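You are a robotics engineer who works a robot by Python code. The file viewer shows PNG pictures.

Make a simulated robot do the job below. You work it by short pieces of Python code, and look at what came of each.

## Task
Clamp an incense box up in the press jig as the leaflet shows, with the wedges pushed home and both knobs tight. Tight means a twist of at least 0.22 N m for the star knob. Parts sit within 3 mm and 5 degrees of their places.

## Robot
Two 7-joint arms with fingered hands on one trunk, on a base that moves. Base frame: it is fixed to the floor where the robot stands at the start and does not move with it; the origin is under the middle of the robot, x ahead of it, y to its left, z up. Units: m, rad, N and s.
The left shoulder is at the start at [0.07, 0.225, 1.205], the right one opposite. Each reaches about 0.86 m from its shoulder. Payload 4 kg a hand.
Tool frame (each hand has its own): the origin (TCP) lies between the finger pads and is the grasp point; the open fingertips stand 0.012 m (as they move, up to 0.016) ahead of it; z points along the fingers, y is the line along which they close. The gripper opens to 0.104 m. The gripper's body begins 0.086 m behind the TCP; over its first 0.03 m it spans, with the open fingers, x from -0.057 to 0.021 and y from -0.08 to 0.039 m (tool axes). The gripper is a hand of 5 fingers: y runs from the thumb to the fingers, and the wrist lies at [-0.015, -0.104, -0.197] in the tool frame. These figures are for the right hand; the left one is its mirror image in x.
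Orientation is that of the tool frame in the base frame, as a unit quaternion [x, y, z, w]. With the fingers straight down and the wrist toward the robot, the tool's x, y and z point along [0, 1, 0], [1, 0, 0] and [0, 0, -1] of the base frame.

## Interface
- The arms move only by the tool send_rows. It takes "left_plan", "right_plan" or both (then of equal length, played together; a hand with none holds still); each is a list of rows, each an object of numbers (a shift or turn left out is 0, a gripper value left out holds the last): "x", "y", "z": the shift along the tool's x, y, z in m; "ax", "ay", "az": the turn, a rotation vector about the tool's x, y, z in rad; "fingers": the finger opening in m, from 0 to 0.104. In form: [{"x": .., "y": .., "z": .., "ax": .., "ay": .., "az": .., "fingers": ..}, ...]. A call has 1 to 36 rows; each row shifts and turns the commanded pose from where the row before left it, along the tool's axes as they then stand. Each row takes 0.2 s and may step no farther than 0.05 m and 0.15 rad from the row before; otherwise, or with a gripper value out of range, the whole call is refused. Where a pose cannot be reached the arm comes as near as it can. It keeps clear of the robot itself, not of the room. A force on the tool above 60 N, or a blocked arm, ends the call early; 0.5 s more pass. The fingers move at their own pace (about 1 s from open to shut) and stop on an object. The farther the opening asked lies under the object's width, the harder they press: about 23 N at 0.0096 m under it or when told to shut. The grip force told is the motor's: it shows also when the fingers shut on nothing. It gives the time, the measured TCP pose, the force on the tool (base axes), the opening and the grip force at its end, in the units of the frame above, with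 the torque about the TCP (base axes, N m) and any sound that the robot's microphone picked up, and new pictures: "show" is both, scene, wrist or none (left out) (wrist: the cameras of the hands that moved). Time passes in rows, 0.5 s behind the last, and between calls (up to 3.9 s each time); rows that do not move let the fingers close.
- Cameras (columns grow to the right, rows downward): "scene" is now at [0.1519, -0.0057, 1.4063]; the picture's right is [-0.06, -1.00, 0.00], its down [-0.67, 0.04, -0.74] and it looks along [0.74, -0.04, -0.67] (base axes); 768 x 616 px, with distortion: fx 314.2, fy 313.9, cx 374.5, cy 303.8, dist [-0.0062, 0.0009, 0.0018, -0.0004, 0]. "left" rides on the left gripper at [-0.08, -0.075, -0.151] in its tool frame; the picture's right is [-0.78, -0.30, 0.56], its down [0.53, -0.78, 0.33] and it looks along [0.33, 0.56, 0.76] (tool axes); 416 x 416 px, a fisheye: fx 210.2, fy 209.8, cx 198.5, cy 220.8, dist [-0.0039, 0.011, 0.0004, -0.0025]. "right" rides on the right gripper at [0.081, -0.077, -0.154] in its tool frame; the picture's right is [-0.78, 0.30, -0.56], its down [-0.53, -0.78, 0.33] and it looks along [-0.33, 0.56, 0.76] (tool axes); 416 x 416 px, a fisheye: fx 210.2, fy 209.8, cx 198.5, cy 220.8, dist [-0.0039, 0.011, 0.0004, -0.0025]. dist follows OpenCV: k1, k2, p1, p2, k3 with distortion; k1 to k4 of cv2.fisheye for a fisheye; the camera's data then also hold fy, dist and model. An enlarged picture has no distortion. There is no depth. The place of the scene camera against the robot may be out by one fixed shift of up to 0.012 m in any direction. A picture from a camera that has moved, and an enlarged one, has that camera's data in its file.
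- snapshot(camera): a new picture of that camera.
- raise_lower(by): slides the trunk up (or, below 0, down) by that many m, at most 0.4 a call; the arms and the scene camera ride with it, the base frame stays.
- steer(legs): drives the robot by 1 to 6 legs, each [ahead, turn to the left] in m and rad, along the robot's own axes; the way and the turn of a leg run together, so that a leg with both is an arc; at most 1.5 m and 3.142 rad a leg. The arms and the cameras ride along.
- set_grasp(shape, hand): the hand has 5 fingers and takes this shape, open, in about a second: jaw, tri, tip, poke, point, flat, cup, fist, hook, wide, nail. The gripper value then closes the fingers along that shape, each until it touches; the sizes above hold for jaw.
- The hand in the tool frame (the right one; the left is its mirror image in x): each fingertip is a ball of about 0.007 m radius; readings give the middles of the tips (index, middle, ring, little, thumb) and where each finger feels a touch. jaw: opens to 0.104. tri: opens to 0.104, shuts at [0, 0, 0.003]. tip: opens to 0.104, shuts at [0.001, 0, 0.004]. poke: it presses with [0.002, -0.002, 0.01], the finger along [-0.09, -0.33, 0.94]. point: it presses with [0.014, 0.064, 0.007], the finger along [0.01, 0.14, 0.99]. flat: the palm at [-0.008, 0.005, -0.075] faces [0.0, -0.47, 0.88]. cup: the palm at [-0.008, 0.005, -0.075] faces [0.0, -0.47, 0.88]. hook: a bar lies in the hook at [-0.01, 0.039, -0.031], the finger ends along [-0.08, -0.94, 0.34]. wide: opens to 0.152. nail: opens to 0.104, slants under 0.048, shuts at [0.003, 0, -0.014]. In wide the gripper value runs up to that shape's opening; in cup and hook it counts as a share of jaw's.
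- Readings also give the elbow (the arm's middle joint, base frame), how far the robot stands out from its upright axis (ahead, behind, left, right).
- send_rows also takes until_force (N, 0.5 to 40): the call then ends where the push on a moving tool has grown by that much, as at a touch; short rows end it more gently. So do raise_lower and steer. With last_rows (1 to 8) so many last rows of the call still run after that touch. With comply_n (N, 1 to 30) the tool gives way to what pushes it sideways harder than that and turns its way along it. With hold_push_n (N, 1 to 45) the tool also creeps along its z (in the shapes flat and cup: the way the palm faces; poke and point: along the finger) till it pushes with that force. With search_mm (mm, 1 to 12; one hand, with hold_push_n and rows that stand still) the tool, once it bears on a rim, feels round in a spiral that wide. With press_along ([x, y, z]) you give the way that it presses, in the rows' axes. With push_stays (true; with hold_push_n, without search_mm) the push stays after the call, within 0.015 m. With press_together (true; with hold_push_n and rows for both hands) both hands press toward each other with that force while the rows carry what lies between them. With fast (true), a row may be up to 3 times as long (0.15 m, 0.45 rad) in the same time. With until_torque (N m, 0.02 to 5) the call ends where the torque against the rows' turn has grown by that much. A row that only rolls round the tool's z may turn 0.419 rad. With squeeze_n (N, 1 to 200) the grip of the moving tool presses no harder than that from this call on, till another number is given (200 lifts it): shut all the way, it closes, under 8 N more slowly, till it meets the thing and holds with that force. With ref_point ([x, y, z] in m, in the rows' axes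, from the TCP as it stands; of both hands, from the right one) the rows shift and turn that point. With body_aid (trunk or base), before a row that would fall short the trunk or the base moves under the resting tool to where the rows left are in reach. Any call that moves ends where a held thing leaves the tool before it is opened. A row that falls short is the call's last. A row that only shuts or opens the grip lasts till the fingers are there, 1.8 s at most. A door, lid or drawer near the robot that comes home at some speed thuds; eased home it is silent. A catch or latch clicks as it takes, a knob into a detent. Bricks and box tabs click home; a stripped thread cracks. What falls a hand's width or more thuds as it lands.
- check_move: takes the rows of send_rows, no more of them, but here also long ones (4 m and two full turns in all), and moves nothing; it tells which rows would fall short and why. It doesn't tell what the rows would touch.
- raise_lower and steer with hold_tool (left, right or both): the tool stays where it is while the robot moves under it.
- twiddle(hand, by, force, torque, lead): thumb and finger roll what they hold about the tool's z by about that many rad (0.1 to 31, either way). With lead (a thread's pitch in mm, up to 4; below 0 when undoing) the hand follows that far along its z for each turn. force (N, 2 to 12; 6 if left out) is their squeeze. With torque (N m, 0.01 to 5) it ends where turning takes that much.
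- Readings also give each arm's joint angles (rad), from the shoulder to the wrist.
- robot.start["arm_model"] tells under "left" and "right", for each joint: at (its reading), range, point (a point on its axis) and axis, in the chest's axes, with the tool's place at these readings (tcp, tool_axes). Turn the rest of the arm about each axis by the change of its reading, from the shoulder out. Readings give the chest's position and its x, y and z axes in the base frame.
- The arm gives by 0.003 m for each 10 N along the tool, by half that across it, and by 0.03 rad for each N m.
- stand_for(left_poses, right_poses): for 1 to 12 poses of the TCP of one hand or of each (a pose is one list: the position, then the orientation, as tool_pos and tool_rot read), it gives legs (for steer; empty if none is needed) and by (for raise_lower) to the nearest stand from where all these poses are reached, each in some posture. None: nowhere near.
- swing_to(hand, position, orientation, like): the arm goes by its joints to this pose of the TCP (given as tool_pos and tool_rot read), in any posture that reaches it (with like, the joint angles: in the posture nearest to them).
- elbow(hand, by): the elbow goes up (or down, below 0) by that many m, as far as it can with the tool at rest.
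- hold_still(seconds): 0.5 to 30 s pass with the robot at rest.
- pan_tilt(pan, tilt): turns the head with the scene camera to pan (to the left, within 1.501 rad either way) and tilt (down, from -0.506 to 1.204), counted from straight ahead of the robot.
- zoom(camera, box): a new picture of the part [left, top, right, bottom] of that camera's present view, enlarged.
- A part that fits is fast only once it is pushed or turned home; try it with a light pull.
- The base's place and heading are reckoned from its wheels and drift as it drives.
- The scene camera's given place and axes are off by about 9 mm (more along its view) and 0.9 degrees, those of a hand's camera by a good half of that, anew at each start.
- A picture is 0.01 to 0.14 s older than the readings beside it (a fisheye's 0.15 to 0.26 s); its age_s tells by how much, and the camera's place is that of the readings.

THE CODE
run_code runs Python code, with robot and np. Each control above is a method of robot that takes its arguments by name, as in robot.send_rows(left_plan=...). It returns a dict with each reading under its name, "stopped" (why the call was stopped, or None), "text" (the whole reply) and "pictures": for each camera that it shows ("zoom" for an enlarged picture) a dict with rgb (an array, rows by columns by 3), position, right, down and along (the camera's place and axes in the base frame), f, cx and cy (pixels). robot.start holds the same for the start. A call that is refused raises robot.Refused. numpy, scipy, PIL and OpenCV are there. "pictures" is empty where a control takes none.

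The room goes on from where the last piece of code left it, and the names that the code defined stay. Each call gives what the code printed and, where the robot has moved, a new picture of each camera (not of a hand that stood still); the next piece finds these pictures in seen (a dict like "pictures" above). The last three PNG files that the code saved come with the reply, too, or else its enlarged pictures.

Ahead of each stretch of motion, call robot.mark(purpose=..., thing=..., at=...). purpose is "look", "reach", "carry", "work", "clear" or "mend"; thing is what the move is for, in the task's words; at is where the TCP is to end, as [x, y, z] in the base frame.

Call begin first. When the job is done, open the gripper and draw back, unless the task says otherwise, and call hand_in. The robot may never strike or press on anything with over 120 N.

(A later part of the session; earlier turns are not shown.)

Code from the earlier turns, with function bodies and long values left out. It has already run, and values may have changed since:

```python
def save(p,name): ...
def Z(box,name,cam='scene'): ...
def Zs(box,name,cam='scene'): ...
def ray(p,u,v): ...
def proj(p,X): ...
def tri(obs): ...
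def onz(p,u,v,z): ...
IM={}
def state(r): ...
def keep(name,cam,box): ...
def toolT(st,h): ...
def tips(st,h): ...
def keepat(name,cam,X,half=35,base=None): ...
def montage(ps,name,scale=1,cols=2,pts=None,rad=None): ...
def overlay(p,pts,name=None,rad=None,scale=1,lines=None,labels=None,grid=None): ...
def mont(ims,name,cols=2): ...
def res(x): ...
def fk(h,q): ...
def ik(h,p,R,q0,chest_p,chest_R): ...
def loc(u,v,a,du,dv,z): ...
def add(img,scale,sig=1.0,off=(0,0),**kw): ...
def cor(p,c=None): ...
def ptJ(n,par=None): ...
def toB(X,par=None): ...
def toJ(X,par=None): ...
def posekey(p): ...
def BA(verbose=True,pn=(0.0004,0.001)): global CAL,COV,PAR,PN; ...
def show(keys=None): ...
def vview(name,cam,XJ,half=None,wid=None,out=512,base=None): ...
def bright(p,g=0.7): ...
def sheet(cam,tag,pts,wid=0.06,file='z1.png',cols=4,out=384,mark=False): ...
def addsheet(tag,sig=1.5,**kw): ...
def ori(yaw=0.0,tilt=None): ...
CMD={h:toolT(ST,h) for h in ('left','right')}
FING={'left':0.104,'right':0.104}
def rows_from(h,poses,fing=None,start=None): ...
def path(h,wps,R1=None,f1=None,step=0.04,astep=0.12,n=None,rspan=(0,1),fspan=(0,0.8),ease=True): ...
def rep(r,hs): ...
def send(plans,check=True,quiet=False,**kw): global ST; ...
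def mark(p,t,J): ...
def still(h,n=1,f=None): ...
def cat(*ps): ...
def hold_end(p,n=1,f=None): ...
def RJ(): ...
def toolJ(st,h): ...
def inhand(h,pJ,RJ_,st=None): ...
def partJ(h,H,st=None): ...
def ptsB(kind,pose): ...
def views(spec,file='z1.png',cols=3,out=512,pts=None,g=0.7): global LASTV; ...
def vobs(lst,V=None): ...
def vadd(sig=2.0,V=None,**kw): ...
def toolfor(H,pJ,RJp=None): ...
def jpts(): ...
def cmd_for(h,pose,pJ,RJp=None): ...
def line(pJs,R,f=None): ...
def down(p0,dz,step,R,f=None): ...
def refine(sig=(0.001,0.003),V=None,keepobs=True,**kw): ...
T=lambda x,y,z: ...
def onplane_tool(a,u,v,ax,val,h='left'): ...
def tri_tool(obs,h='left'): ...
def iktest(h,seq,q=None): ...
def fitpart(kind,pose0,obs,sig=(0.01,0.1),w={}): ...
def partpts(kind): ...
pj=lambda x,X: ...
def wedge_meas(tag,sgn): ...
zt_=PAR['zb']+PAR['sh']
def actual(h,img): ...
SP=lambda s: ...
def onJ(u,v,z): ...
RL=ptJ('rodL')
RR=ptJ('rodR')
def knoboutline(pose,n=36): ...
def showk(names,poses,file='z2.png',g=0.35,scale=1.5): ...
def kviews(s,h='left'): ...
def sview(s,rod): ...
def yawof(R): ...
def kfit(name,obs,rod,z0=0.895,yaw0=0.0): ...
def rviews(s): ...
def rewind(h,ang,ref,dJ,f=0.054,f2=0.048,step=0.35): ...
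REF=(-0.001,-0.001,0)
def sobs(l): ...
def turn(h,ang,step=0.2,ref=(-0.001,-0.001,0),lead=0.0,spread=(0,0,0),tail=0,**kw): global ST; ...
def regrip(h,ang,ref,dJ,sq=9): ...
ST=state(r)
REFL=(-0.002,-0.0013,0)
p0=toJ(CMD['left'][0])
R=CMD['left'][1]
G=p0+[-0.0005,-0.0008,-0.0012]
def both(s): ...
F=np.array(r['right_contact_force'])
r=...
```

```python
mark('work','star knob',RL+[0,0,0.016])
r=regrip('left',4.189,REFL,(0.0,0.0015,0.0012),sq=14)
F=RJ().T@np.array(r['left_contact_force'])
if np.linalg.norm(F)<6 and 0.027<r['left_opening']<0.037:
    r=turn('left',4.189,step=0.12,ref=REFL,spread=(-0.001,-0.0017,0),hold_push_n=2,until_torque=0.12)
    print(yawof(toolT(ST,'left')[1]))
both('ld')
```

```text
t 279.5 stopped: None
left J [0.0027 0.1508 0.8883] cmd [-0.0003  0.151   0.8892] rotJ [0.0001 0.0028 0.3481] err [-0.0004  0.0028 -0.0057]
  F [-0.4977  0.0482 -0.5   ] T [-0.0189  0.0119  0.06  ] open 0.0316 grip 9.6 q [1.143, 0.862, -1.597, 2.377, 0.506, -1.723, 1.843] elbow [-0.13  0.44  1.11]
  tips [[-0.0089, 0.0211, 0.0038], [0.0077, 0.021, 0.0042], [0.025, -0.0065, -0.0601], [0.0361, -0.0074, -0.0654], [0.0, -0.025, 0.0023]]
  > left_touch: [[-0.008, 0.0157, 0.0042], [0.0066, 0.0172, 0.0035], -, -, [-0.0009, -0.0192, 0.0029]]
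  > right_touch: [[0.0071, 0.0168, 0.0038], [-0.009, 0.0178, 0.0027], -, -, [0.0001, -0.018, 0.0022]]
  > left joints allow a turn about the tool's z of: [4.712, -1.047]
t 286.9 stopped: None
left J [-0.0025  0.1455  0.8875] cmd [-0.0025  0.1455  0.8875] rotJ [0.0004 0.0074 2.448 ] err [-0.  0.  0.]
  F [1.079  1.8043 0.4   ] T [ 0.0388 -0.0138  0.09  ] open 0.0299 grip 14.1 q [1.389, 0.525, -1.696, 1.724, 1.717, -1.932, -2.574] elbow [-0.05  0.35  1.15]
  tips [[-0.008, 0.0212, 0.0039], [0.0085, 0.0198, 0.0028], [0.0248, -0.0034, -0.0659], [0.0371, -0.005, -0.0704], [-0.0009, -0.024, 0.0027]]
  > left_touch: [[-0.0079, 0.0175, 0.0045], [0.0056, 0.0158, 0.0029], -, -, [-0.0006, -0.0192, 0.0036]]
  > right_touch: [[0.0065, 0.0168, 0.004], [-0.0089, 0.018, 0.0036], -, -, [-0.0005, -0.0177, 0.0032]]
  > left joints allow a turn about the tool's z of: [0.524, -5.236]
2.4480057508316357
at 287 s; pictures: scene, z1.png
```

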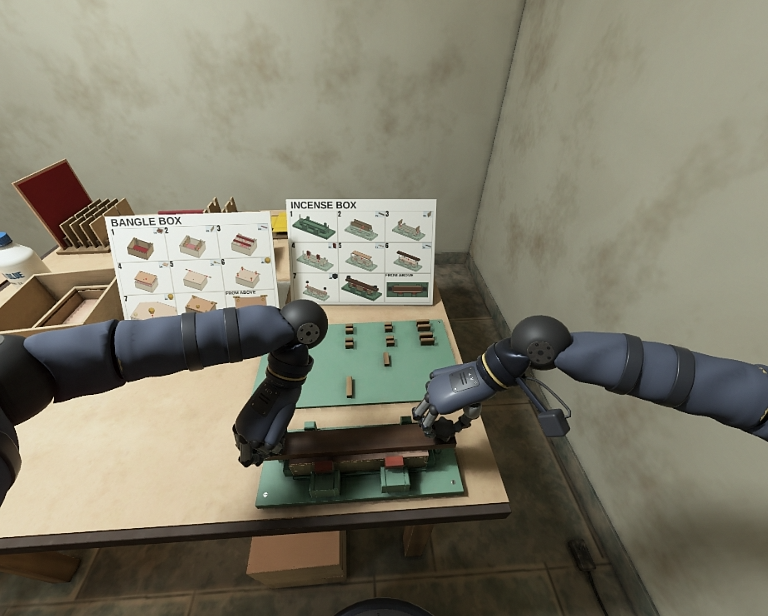

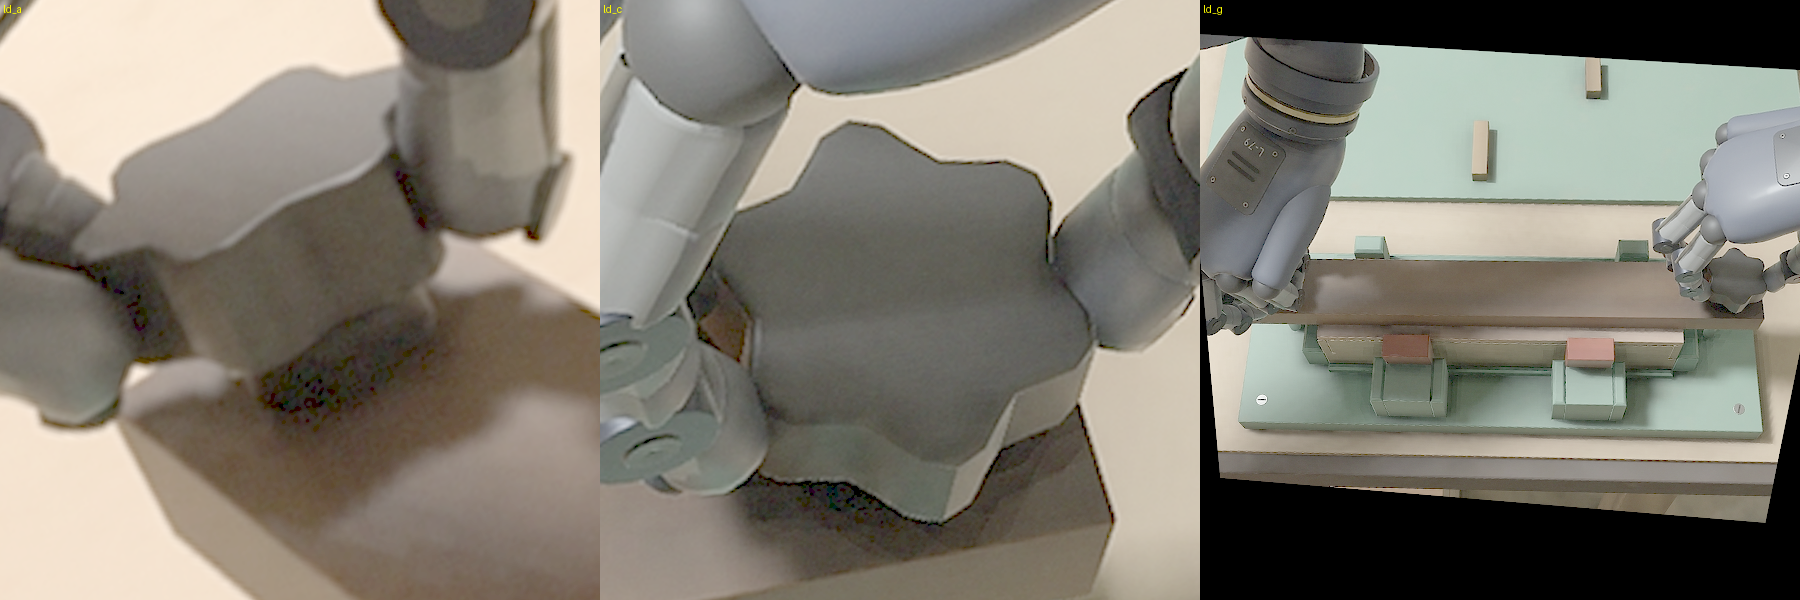

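```python
mark('work','star knob',RR+[0,0,0.016])
r=regrip('right',5.236,REF,(-0.0012,0.0003,0.001),sq=16)
F=np.array(r['right_contact_force'])
if np.linalg.norm(F)<6 and 0.027<r['right_opening']<0.036:
    r=turn('right',3.6,step=0.1,ref=REF,spread=(0.0012,-0.0003,0),hold_push_n=2,until_torque=0.14)
    print(yawof(toolT(ST,'right')[1]),r['left_wrist_torque'])
views([('rk_c','scene',RR+[0,0,0.016],0.08),('rk_r','right',RR+[0,0,0.012],0.08),('rk_g','scene',(0,0,0.85),0.4)],'z1.png',out=600,pts=None,g=0.35)
```

```text
t 293.6 stopped: None
right J [ 0.0004 -0.1484  0.8896] cmd [ 0.0008 -0.148   0.8905] rotJ [ 0.0057 -0.0003  0.5004] err [ 0.0055  0.0011 -0.0027]
  F [-0.1123  0.9151 -0.2   ] T [-0.0279  0.0228  0.06  ] open 0.0314 grip 15.9 q [1.7, 0.859, -2.208, 2.339, -2.625, 0.894, -1.716] elbow [-0.12 -0.49  1.23]
  tips [[0.0092, 0.0218, 0.0038], [-0.0093, 0.0233, 0.0045], [-0.0247, -0.0051, -0.0639], [-0.0362, -0.0063, -0.0687], [-0.0004, -0.0225, 0.0025]]
  > left_touch: [[-0.0094, 0.0167, 0.0041], [0.0054, 0.0167, 0.004], -, -, [-0.0001, -0.0193, 0.0031]]
  > right_touch: [[0.009, 0.0181, 0.0041], [-0.0084, 0.0181, 0.0043], -, -, [0.0003, -0.0175, 0.0033]]
  > right joints allow a turn about the tool's z of: [5.585, -0.524]
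t 301.1 stopped: None
right J [-0.0005 -0.1495  0.8885] cmd [-0.0005 -0.1495  0.8885] rotJ [ 0.0121 -0.0225 -3.0952] err [-0.  0. -0.]
  F [4.0913 5.9331 1.8   ] T [0.0019 0.0199 0.03  ] open 0.0298 grip 15.8 q [1.258, 0.504, -1.504, 1.593, -1.293, 1.817, 1.096] elbow [-0.06 -0.39  1.12]
  tips [[0.0083, 0.0216, 0.0041], [-0.008, 0.0216, 0.004], [-0.0251, -0.0036, -0.0654], [-0.0371, -0.0051, -0.0709], [-0.0015, -0.0242, 0.0024]]
  > left_touch: [[-0.0083, 0.0161, 0.0038], [0.005, 0.0154, 0.0039], -, -, [-0.0014, -0.019, 0.0028]]
  > right_touch: [[0.0074, 0.016, 0.0045], [-0.008, 0.0166, 0.0042], -, -, [0.0005, -0.0184, 0.0027]]
  > right joints allow a turn about the tool's z of: [1.92, -4.014]
-3.095214270290623 [0.0, 0.03, 0.03]
at 301 s; pictures: scene, right, z1.png
```

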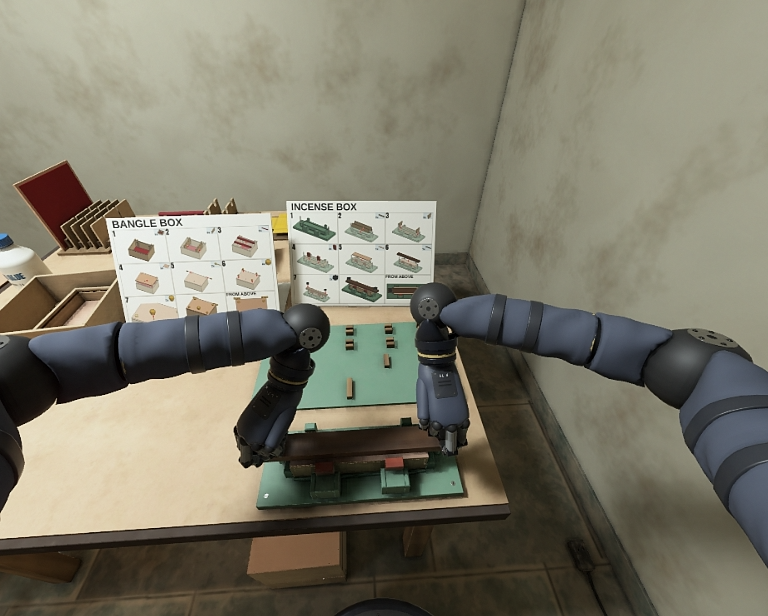

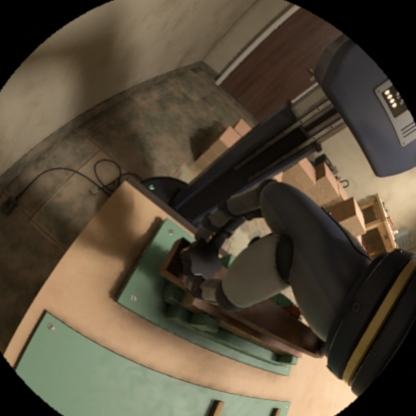

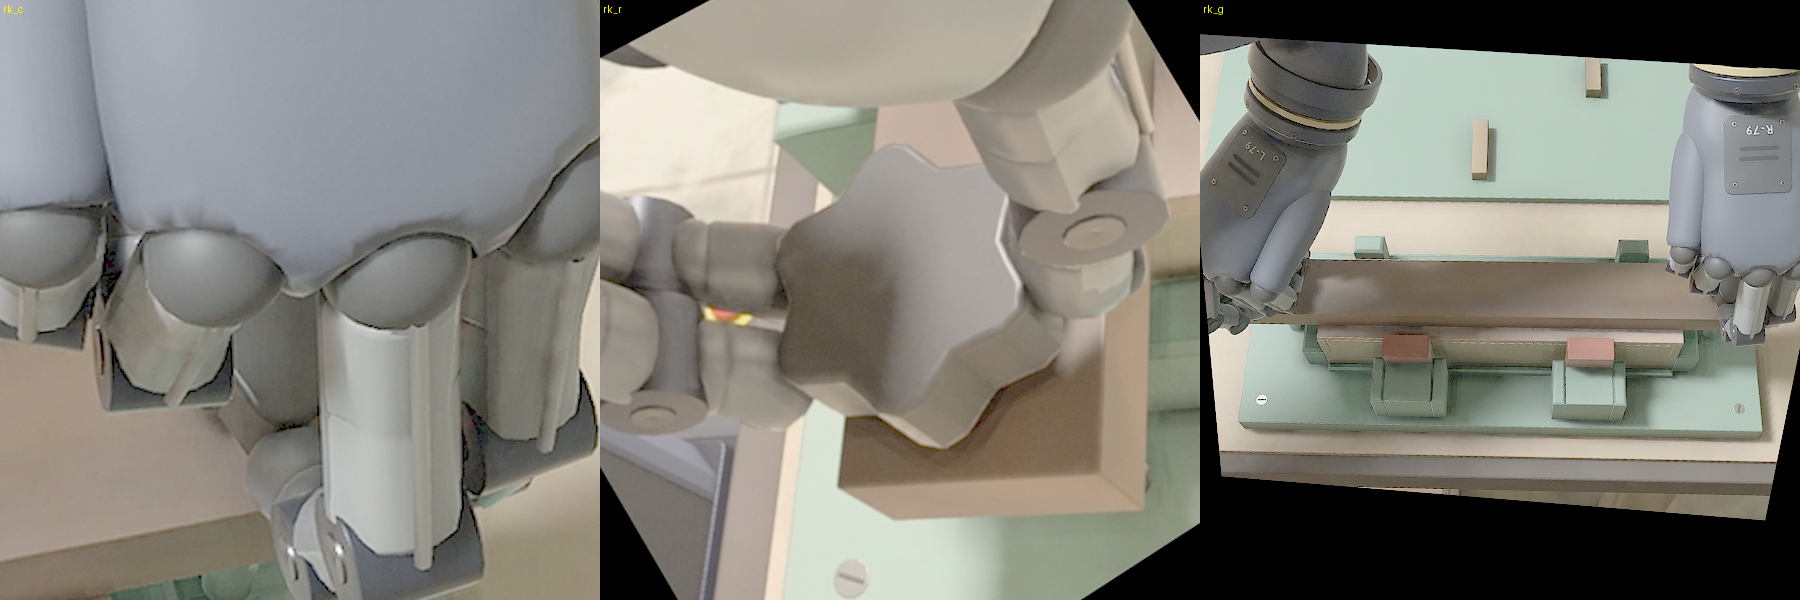

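```python
r=turn('right',1.636,step=0.1,ref=REF,spread=(0.0008,0.0006,0),hold_push_n=2,until_torque=0.14)
print(yawof(toolT(ST,'right')[1]),r['left_wrist_torque'])
views([('rl_a','right',RL+[0,0,0.003],0.06),('rl_c','scene',RR+[0,0,0.016],0.06),('rl_e','scene',ptJ('scFR'),0.05)],'z1.png',out=600,pts=None,g=0.35)
for a in LASTV[0]: IM[a]['pk']=posekey(IM[a])
```

```text
t 305.6 stopped: None
right J [ 0.0004 -0.1479  0.8886] cmd [ 0.0004 -0.1479  0.8886] rotJ [0.0227 0.0146 1.5582] err [ 0. -0. -0.]
  F [2.5944 0.8538 0.4   ] T [ 0.0289 -0.0128  0.15  ] open 0.0299 grip 16.2 q [1.093, 0.951, -1.382, 1.993, -1.501, 0.965, 2.475] elbow [-0.16 -0.51  1.12]
  tips [[0.0076, 0.0222, 0.0044], [-0.008, 0.0226, 0.0038], [-0.0251, -0.0036, -0.0654], [-0.0371, -0.0051, -0.0709], [0.0008, -0.0232, 0.0034]]
  > left_touch: [[-0.0077, 0.0156, 0.0038], [0.0051, 0.0168, 0.0045], -, -, [-0.0003, -0.0188, 0.0028]]
  > right_touch: [[0.0082, 0.0168, 0.004], [-0.0084, 0.0179, 0.0044], -, -, [0.0014, -0.0181, 0.0036]]
  > right joints allow a turn about the tool's z of: [0.349, -5.76]
1.5581778006349138 [0.06, 0.0, -0.03]
at 306 s; pictures: scene, right, z1.png
```

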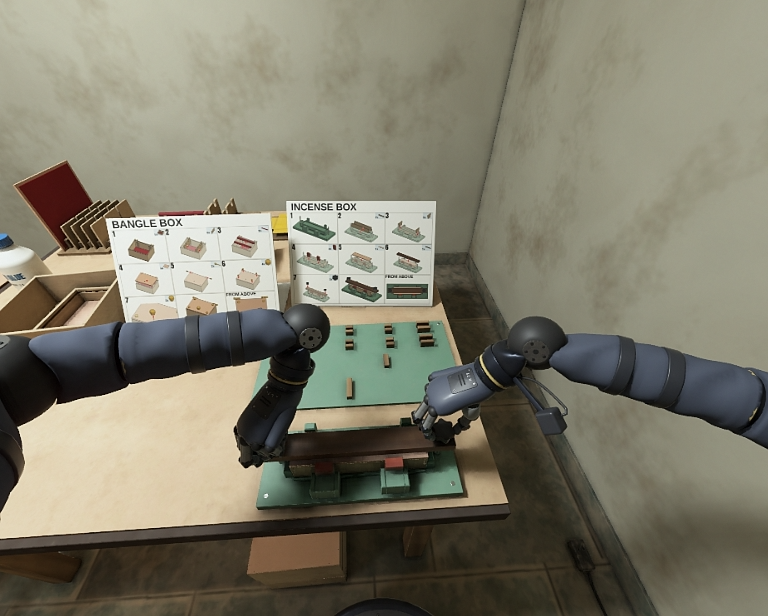

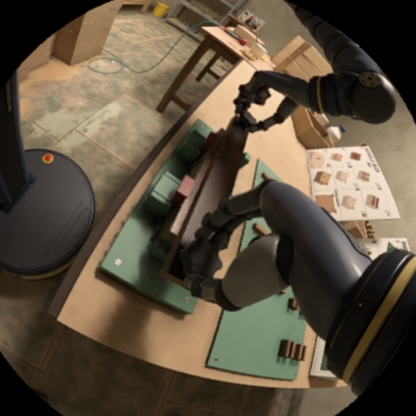

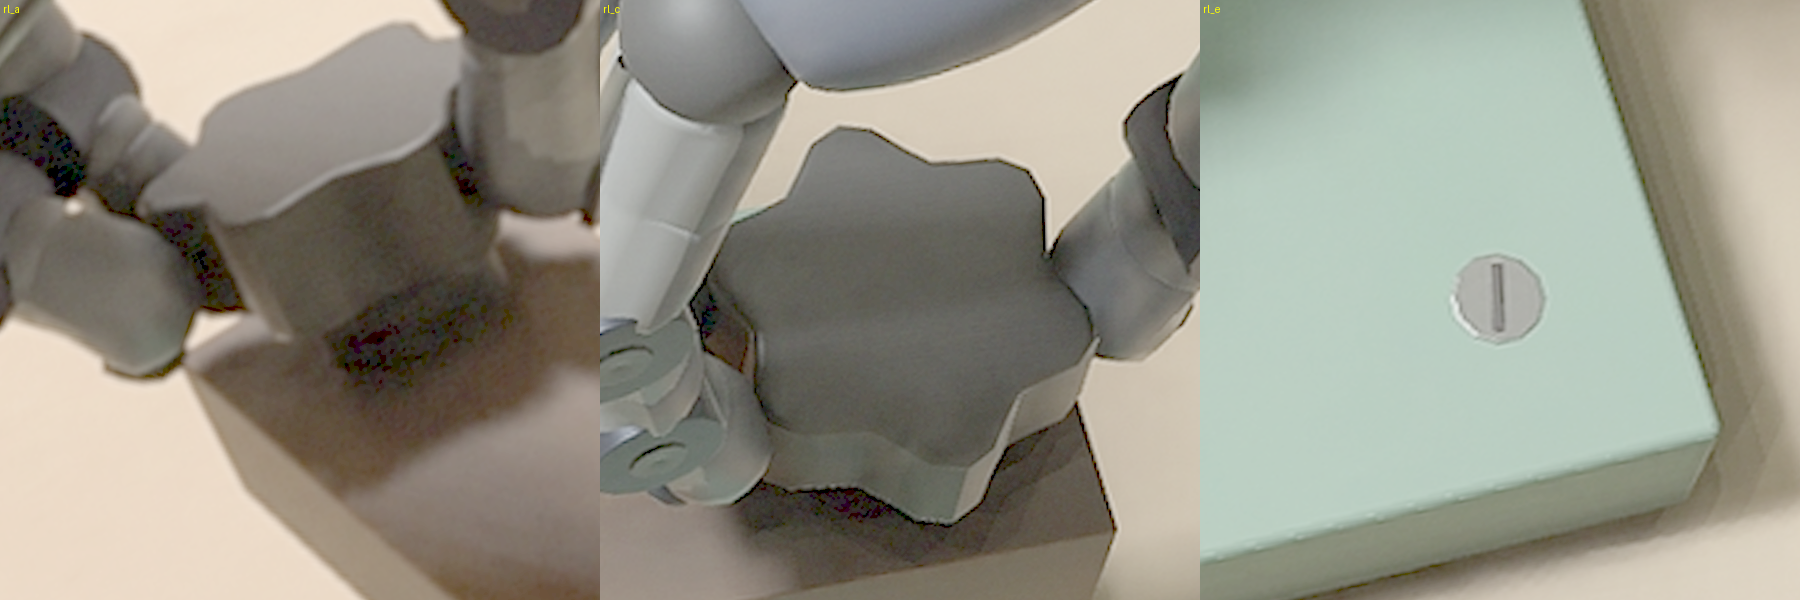

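```python
mark('work','star knob',RL+[0,0,0.015])
r=regrip('left',4.189,REFL,(0.001,0.0017,0.0006),sq=18)
F=RJ().T@np.array(r['left_contact_force'])
if np.linalg.norm(F)<7 and 0.027<r['left_opening']<0.037:
    r=turn('left',3.6,step=0.1,ref=REFL,spread=(-0.0005,-0.001,0),hold_push_n=2,until_torque=0.15)
    print(yawof(toolT(ST,'left')[1]),r['right_wrist_torque'])
views([('le_a','right',RL+[0,0,0.003],0.06),('le_c','scene',RL+[0,0,0.016],0.08),('le_g','scene',(0,0,0.85),0.4)],'z1.png',out=600,pts=None,g=0.35)
```

```text
t 311.6 stopped: None
left J [0.0004 0.1497 0.8863] cmd [0.0013 0.1502 0.8881] rotJ [ 0.0055 -0.0031  0.3542] err [ 0.006  -0.0021  0.0004]
  F [-0.1508  0.517  -0.9   ] T [-0.018   0.0218  0.04  ] open 0.0307 grip 17.3 q [1.038, 0.852, -1.511, 2.37, 0.45, -1.756, 1.796] elbow [-0.14  0.43  1.09]
  tips [[-0.0085, 0.0208, 0.0041], [0.0091, 0.0213, 0.0028], [0.0247, -0.0066, -0.0601], [0.036, -0.008, -0.0658], [-0.0002, -0.0231, 0.0029]]
  > left_touch: [[-0.0078, 0.0168, 0.004], [0.0058, 0.0184, 0.0024], -, -, [-0.0005, -0.0179, 0.0029]]
  > right_touch: [[0.0073, 0.0176, 0.0037], [-0.0082, 0.0181, 0.0035], -, -, [0.0015, -0.0186, 0.0035]]
  > left joints allow a turn about the tool's z of: [4.712, -1.047]
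t 313.5 stopped: stopped in row 4 (left hand): the torque grew by the amount asked; the commanded pose is now the measured one
left J [0.0026 0.1511 0.8854] cmd [0.0026 0.1511 0.8854] rotJ [ 0.0027 -0.003   0.0463] err [-0. -0.  0.]
  F [-0.517  -0.1508  0.8   ] T [0.0019 0.0199 0.13  ] open 0.0293 grip 17.8 q [1.058, 0.981, -1.532, 2.396, 0.443, -1.47, 1.522] elbow [-0.16  0.46  1.11]
  tips [[-0.0085, 0.0208, 0.0041], [0.0084, 0.0211, 0.0031], [0.0245, -0.0051, -0.0649], [0.037, -0.0054, -0.0709], [-0.0004, -0.0234, 0.0032]]
  > left_touch: [[-0.0084, 0.017, 0.0044], [0.0061, 0.0176, 0.0028], -, -, [-0.0009, -0.0178, 0.0026]]
  > right_touch: [[0.0075, 0.0172, 0.0036], [-0.0082, 0.018, 0.0043], -, -, [0.0011, -0.0182, 0.0028]]
  > left joints allow a turn about the tool's z of: [4.363, -1.396]
  > stopped in row 4 (left hand): the torque grew by the amount asked; the commanded pose is now the measured one
0.04631962875523141 [-0.04, -0.02, 0.08]
at 313 s; pictures: scene, left, z1.png
```

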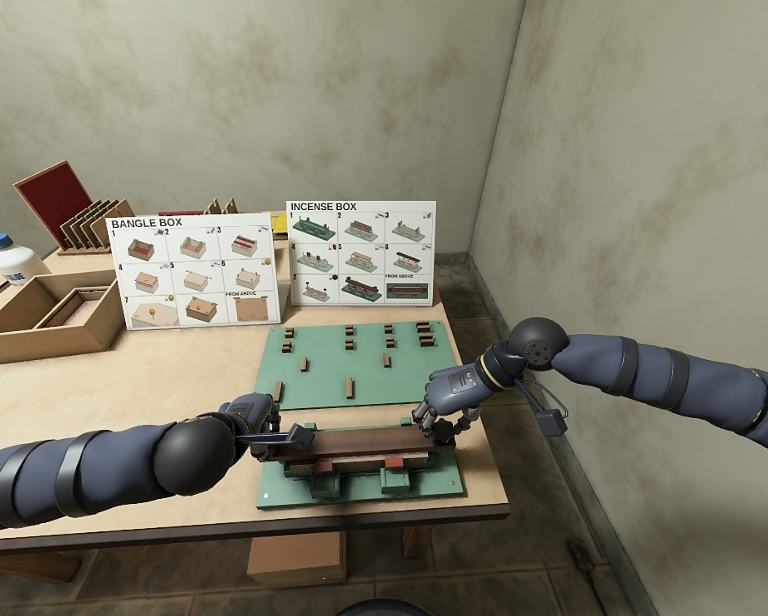

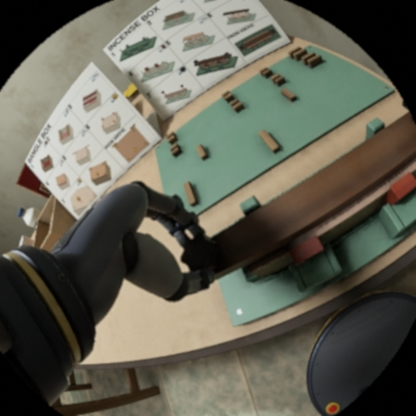

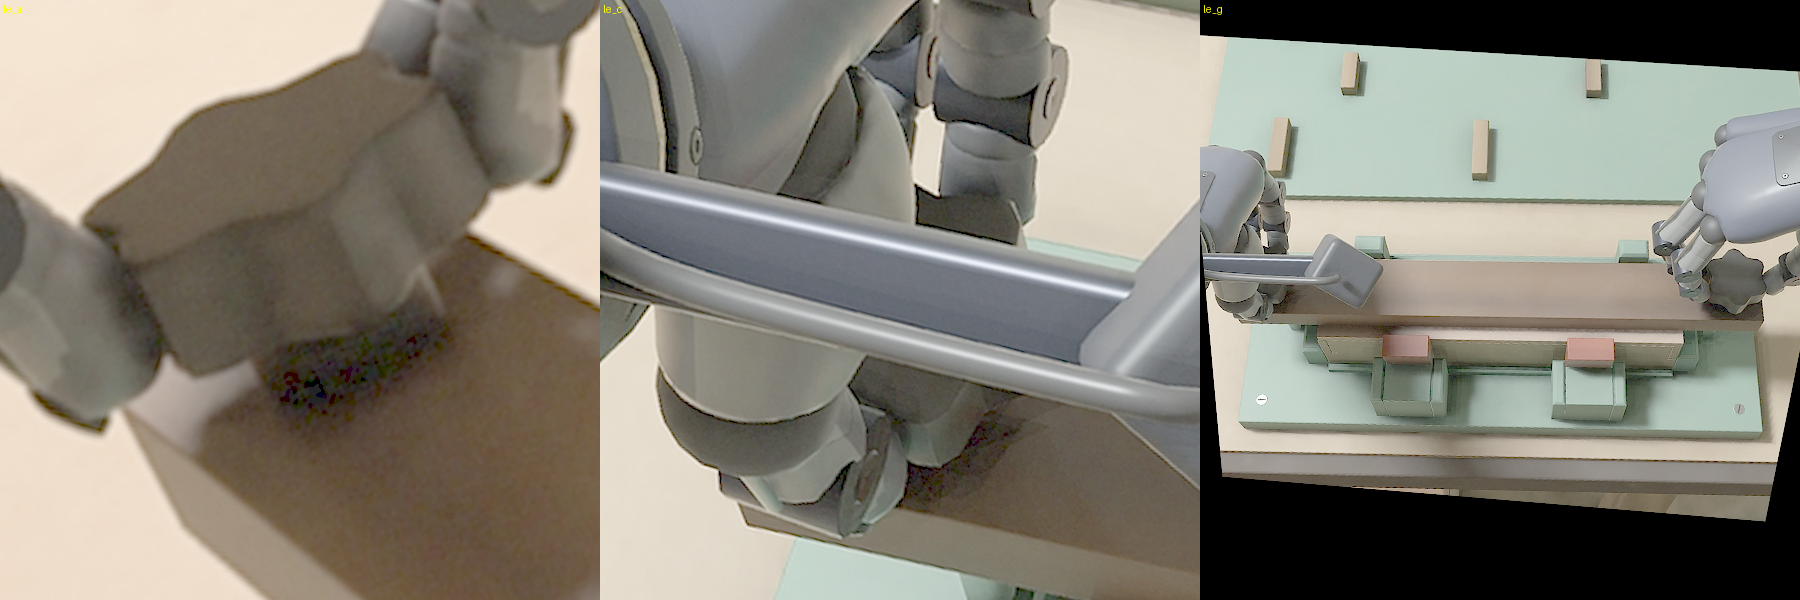

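```python
ya=yawof(toolT(ST,'left')[1])
r=turn('left',0.8,step=0.04,ref=REFL,lead=0.0013,until_torque=0.19)
print('turned',ya-yawof(toolT(ST,'left')[1]),'T',r['left_wrist_torque'])
pm,Rm=toolJ(ST,'left')
views([('lf_l','left',pm+[0,0,-0.008],0.06),('lf_a','right',RL+[0,0,0.003],0.06)],'z1.png',cols=2,out=600,pts=None,g=0.35)
```

```text
t 320.6 stopped: stopped in row 20 (left hand): the torque grew by the amount asked; the commanded pose is now the measured one
left J [0.0034 0.1502 0.8845] cmd [0.0034 0.1502 0.8845] rotJ [ 0.0011 -0.0073 -0.7401] err [-0. -0. -0.]
  F [-0.7288  0.7739  0.5   ] T [-0.0289  0.0128  0.3   ] open 0.0298 grip 18.0 q [1.203, 1.18, -1.634, 2.276, 0.846, -0.782, 0.579] elbow [-0.21  0.5   1.16]
  tips [[-0.0085, 0.0208, 0.0041], [0.0084, 0.0211, 0.0031], [0.0245, -0.0051, -0.0649], [0.037, -0.0054, -0.0709], [0.0002, -0.023, 0.0029]]
  > left_touch: [[-0.0077, 0.0167, 0.0038], [0.0069, 0.0168, 0.0024], -, -, [0.0, -0.0184, 0.0038]]
  > right_touch: [[0.0081, 0.0171, 0.0038], [-0.0076, 0.0184, 0.0038], -, -, [0.0004, -0.0174, 0.0036]]
  > left joints allow a turn about the tool's z of: [3.665, -2.094]
  > stopped in row 20 (left hand): the torque grew by the amount asked; the commanded pose is now the measured one
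turned 0.7864254830245047 T [-0.03, 0.01, 0.3]
at 321 s; pictures: scene, left, z1.png
```

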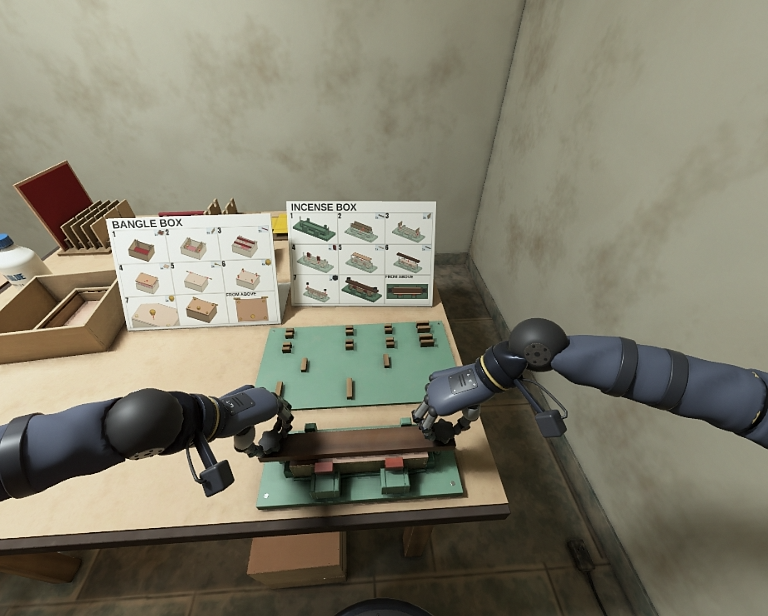

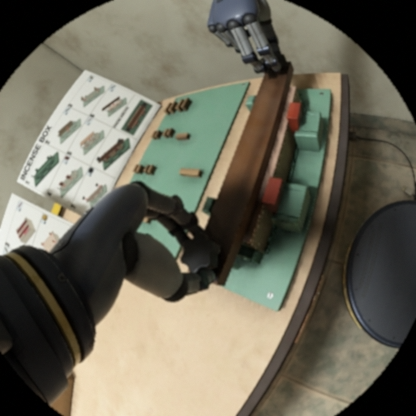

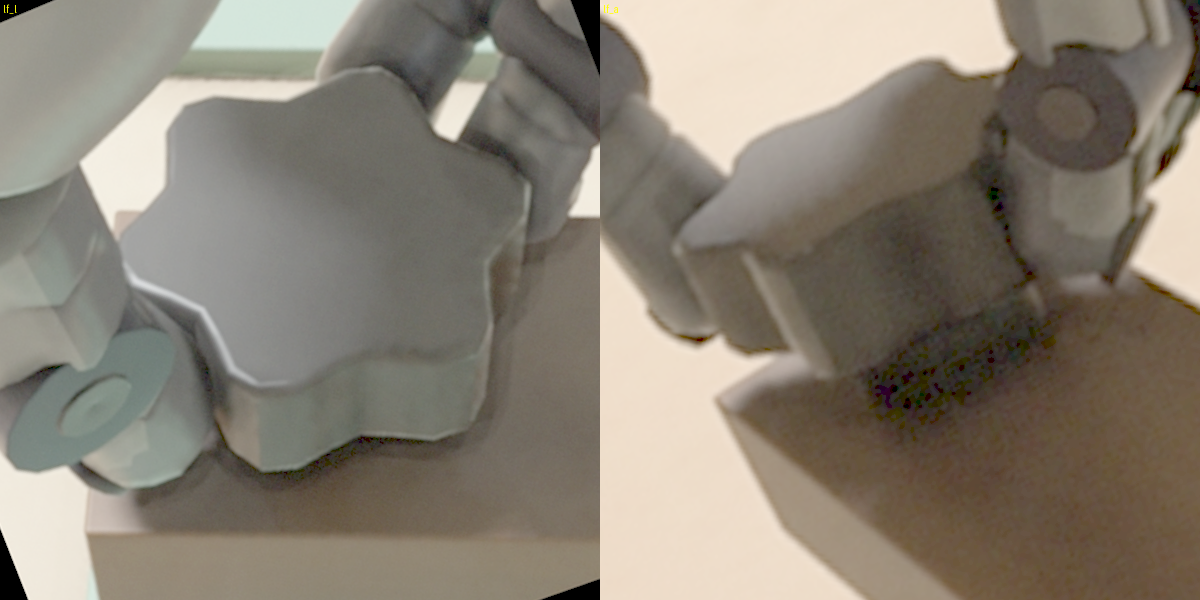

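```python
mark('work','star knob',RR+[0,0,0.014])
r=regrip('right',2.094+0.04,REF,(0.0008,0.0008,0.0),sq=18)
F=np.array(r['right_contact_force'])
if np.linalg.norm(F)<8 and 0.027<r['right_opening']<0.037:
    ya=yawof(toolT(ST,'right')[1])
    r=turn('right',1.7,step=0.05,ref=REF,lead=0.0013,until_torque=0.32)
    print('turned',(ya-yawof(toolT(ST,'right')[1]))%(2*np.pi),'T',r['right_wrist_torque'],r['left_wrist_torque'])
pm,Rm=toolJ(ST,'right')
views([('rm_r','right',pm+[0,0,-0.008],0.06),('rm_l','left',RR+[0,0,0.003],0.08),('rm_g','scene',(0,0,0.85),0.4)],'z1.png',cols=3,out=600,pts=None,g=0.35)
```

```text
t 325.2 stopped: None
right J [ 0.     -0.1501  0.8881] cmd [ 0.0019 -0.1495  0.8886] rotJ [ 0.0133 -0.0026 -2.5991] err [ 0.0009 -0.01   -0.0084]
  F [-0.973  -0.7095  0.2   ] T [ 0.01  -0.001  0.03 ] open 0.0313 grip 17.8 q [1.51, 0.384, -1.868, 1.614, -1.244, 1.756, 0.679] elbow [-0.03 -0.36  1.18]
  tips [[0.0097, 0.0201, 0.0048], [-0.0087, 0.0212, 0.0037], [-0.0255, -0.0072, -0.0618], [-0.0361, -0.0074, -0.0668], [-0.0009, -0.0244, 0.0017]]
  > left_touch: [[-0.0086, 0.016, 0.0036], [0.0067, 0.0175, 0.0031], -, -, [-0.0002, -0.0183, 0.0029]]
  > right_touch: [[0.0092, 0.0164, 0.0041], [-0.0085, 0.0168, 0.0035], -, -, [-0.0003, -0.0182, 0.0015]]
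  > right joints allow a turn about the tool's z of: [2.443, -3.665]
t 331.1 stopped: stopped in row 21 (right hand): the torque grew by the amount asked; the commanded pose is now the measured one
right J [-0.0007 -0.1487  0.8884] cmd [-0.0007 -0.1487  0.8884] rotJ [-0.0107  0.0242  2.7295] err [-0.  0.  0.]
  F [-1.1334 -0.292   0.4   ] T [0.0308 0.0071 0.19  ] open 0.03 grip 17.9 q [1.452, 0.613, -1.782, 1.641, -1.054, 1.426, 1.333] elbow [-0.07 -0.42  1.17]
  tips [[0.0076, 0.0211, 0.004], [-0.0087, 0.0212, 0.0037], [-0.0244, -0.0034, -0.0662], [-0.0361, -0.0061, -0.0703], [-0.0011, -0.0243, 0.0035]]
  > left_touch: [[-0.009, 0.0176, 0.0043], [0.006, 0.0173, 0.0027], -, -, [-0.0005, -0.018, 0.004]]
  > right_touch: [[0.0068, 0.0156, 0.0041], [-0.0094, 0.0166, 0.0041], -, -, [-0.0002, -0.019, 0.0017]]
  > right joints allow a turn about the tool's z of: [1.396, -4.538]
  > stopped in row 21 (right hand): the torque grew by the amount asked; the commanded pose is now the measured one
turned 0.954371964094272 T [0.03, 0.01, 0.19] [-0.01, -0.04, 0.26]
at 331 s; pictures: scene, right, z1.png
```

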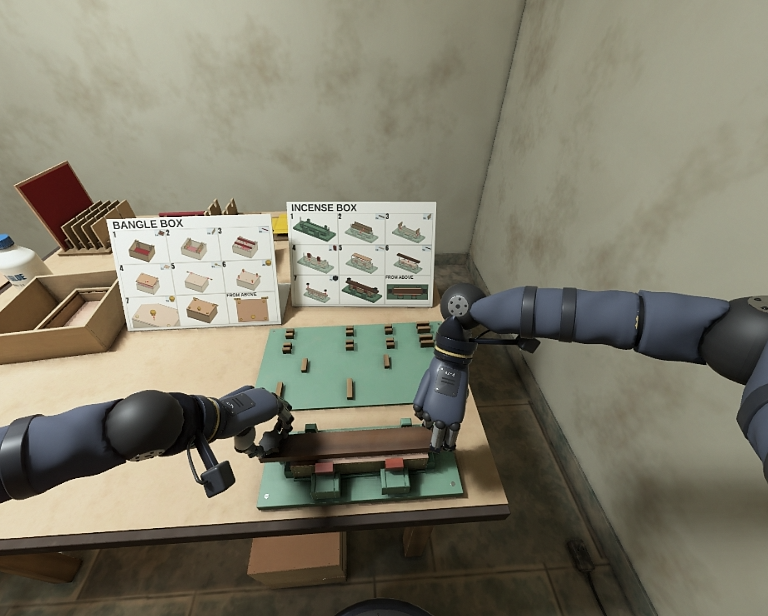

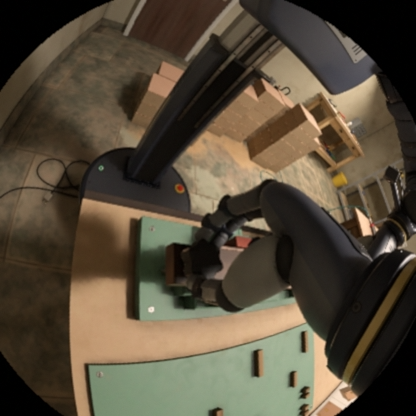

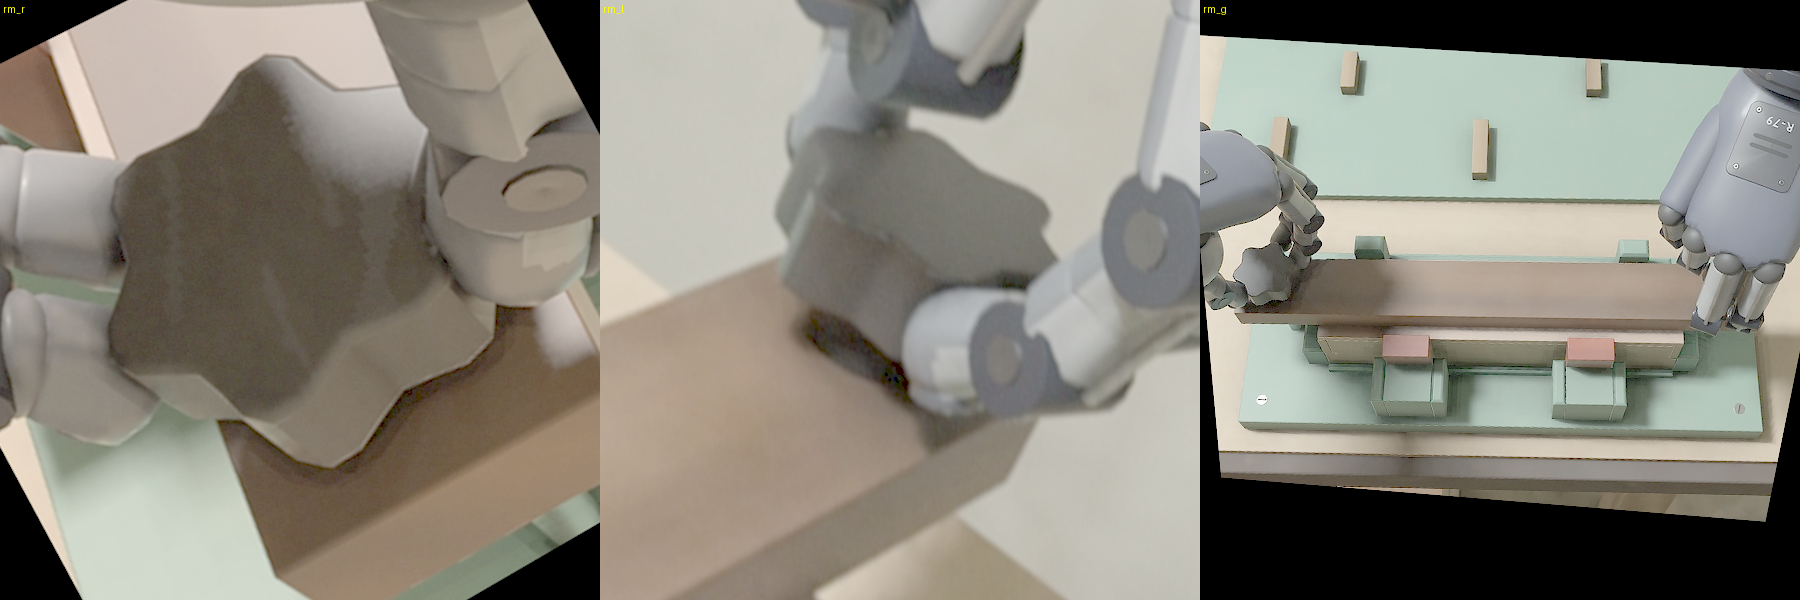

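```python
mark('work','star knobs',RR+[0,0,0.014])
rows=[dict(az=0.03)]*4
r=robot.send_rows(left_plan=rows,right_plan=rows,until_torque=0.25);ST=state(r)
for h in ('left','right'): CMD[h]=toolT(r,h)
rep(r,['left','right'])
T=[(r['left_wrist_torque'][2],r['right_wrist_torque'][2])]
for i in range(2):
    q=robot.hold_still(seconds=0.5);T.append((q['left_wrist_torque'][2],q['right_wrist_torque'][2]))
print(T,np.mean(T,0))
```

```text
t 332.5 stopped: None
left J [0.0038 0.1507 0.8856] cmd [0.0038 0.1507 0.8856] rotJ [ 0.0039 -0.0104 -0.8447] err [ 0. -0. -0.]
  F [ 1.1979  1.9938 -0.4   ] T [ 0.0289 -0.0128  0.35  ] open 0.0294 grip 18.2 q [1.229, 1.183, -1.656, 2.239, 0.963, -0.719, 0.393] elbow [-0.21  0.5   1.16]
  tips [[-0.0092, 0.0219, 0.0035], [0.0073, 0.021, 0.0034], [0.0245, -0.0051, -0.0649], [0.037, -0.0054, -0.0709], [-0.0029, -0.0228, 0.0033]]
right J [-0.0007 -0.1487  0.8885] cmd [-0.0007 -0.1487  0.8885] rotJ [-0.0027  0.0232  2.6174] err [-0. -0. -0.]
  F [-2.3954 -0.8731  0.3   ] T [0.0128 0.0289 0.34  ] open 0.0293 grip 18.1 q [1.447, 0.644, -1.777, 1.66, -1.047, 1.37, 1.414] elbow [-0.07 -0.43  1.17]
  tips [[0.009, 0.0195, 0.0046], [-0.0087, 0.0212, 0.0037], [-0.0244, -0.0034, -0.0662], [-0.0361, -0.0061, -0.0703], [-0.0014, -0.0236, 0.0011]]
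  > left_touch: [[-0.0092, 0.0182, 0.0036], [0.0058, 0.0165, 0.0029], -, -, [-0.0023, -0.018, 0.0029]]
  > right_touch: [[0.0083, 0.0161, 0.0045], [-0.0095, 0.0184, 0.0043], -, -, [-0.0002, -0.0193, 0.002]]
  > left joints allow a turn about the tool's z of: [3.491, -2.269]
  > right joints allow a turn about the tool's z of: [1.222, -4.712]
[(0.35, 0.34), (0.37, 0.35), (0.38, 0.35)] [0.3667 0.3467]
at 334 s; pictures: scene, right, left
```

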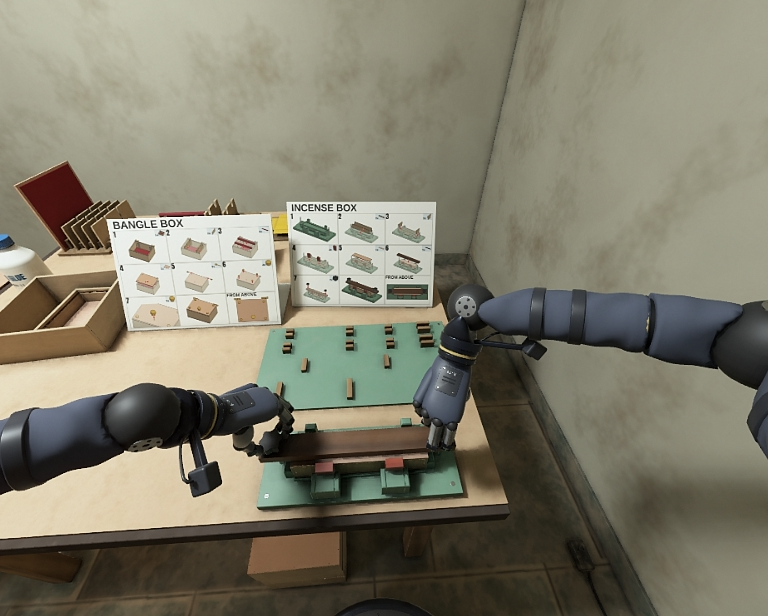

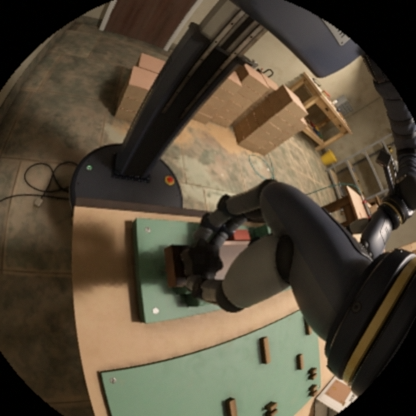

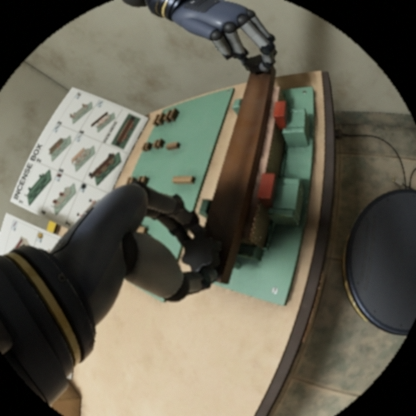

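```python
pl={}
EL={'left':np.array([-0.01,0.23,0.99]),'right':np.array([-0.01,-0.23,0.99])}
mark('clear','star knobs',EL['right'])
for h in ('left','right'):
    p0=toJ(CMD[h][0]);FING[h]=0.06
    pl[h]=cat(still(h,1,0.06),path(h,[p0+[0,0,0.025],p0+[0,0.012*np.sign(p0[1]),0.06],EL[h]],n=7))
r=send(pl)
pB=(np.array([0,0,0.8485]),np.eye(3));pp=(np.array([0,0,zt_]),np.eye(3))
views([('fz_s1','scene',(0,0.11,0.85),0.16),('fz_s2','scene',(0,0,0.85),0.16),('fz_s3','scene',(0,-0.11,0.85),0.16),('fz_l','left',(0,0.1,0.85),0.2),('fz_l2','left',(0,-0.06,0.85),0.25),('fz_r','right',(0,-0.1,0.85),0.2)],'z1.png',out=640,pts=None,g=0.55)
for a in LASTV[0]: IM[a]['pk']=posekey(IM[a])
```

```text
t 336.8 stopped: None
left J [-0.0091  0.2296  0.9906] cmd [-0.01  0.23  0.99] rotJ [ 0.0008 -0.0132 -0.8555] err [-0.0037 -0.0012 -0.0108]
  F [0.3372 0.3692 0.1   ] T [-0.0119 -0.0189 -0.02  ] open 0.06 grip 0.1 q [1.417, 1.496, -1.501, 2.299, 1.539, -0.86, -0.066] elbow [-0.29  0.53  1.2 ]
  tips [[-0.0088, 0.037, 0.0038], [0.0086, 0.0372, 0.0035], [0.0251, -0.0068, -0.0553], [0.0372, -0.0081, -0.0619], [-0.0003, -0.038, 0.0023]]
right J [-0.0098 -0.2318  0.9897] cmd [-0.01 -0.23  0.99] rotJ [-0.0085  0.0215  2.6057] err [ 0.     -0.0046 -0.0116]
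  F [ 0.6454  0.4398 -0.3   ] T [ 0.0199 -0.0019  0.03  ] open 0.0596 grip 0.1 q [1.613, 0.902, -1.689, 1.798, -0.939, 1.592, 1.412] elbow [-0.12 -0.5   1.22]
  tips [[0.0083, 0.0368, 0.0035], [-0.0087, 0.0373, 0.0042], [-0.0246, -0.0068, -0.0559], [-0.036, -0.009, -0.0617], [-0.0001, -0.0379, 0.0032]]
  > left joints allow a turn about the tool's z of: [3.316, -0.698]
  > right joints allow a turn about the tool's z of: [1.396, -3.142]
at 337 s; pictures: scene, right, left, z1.png
```

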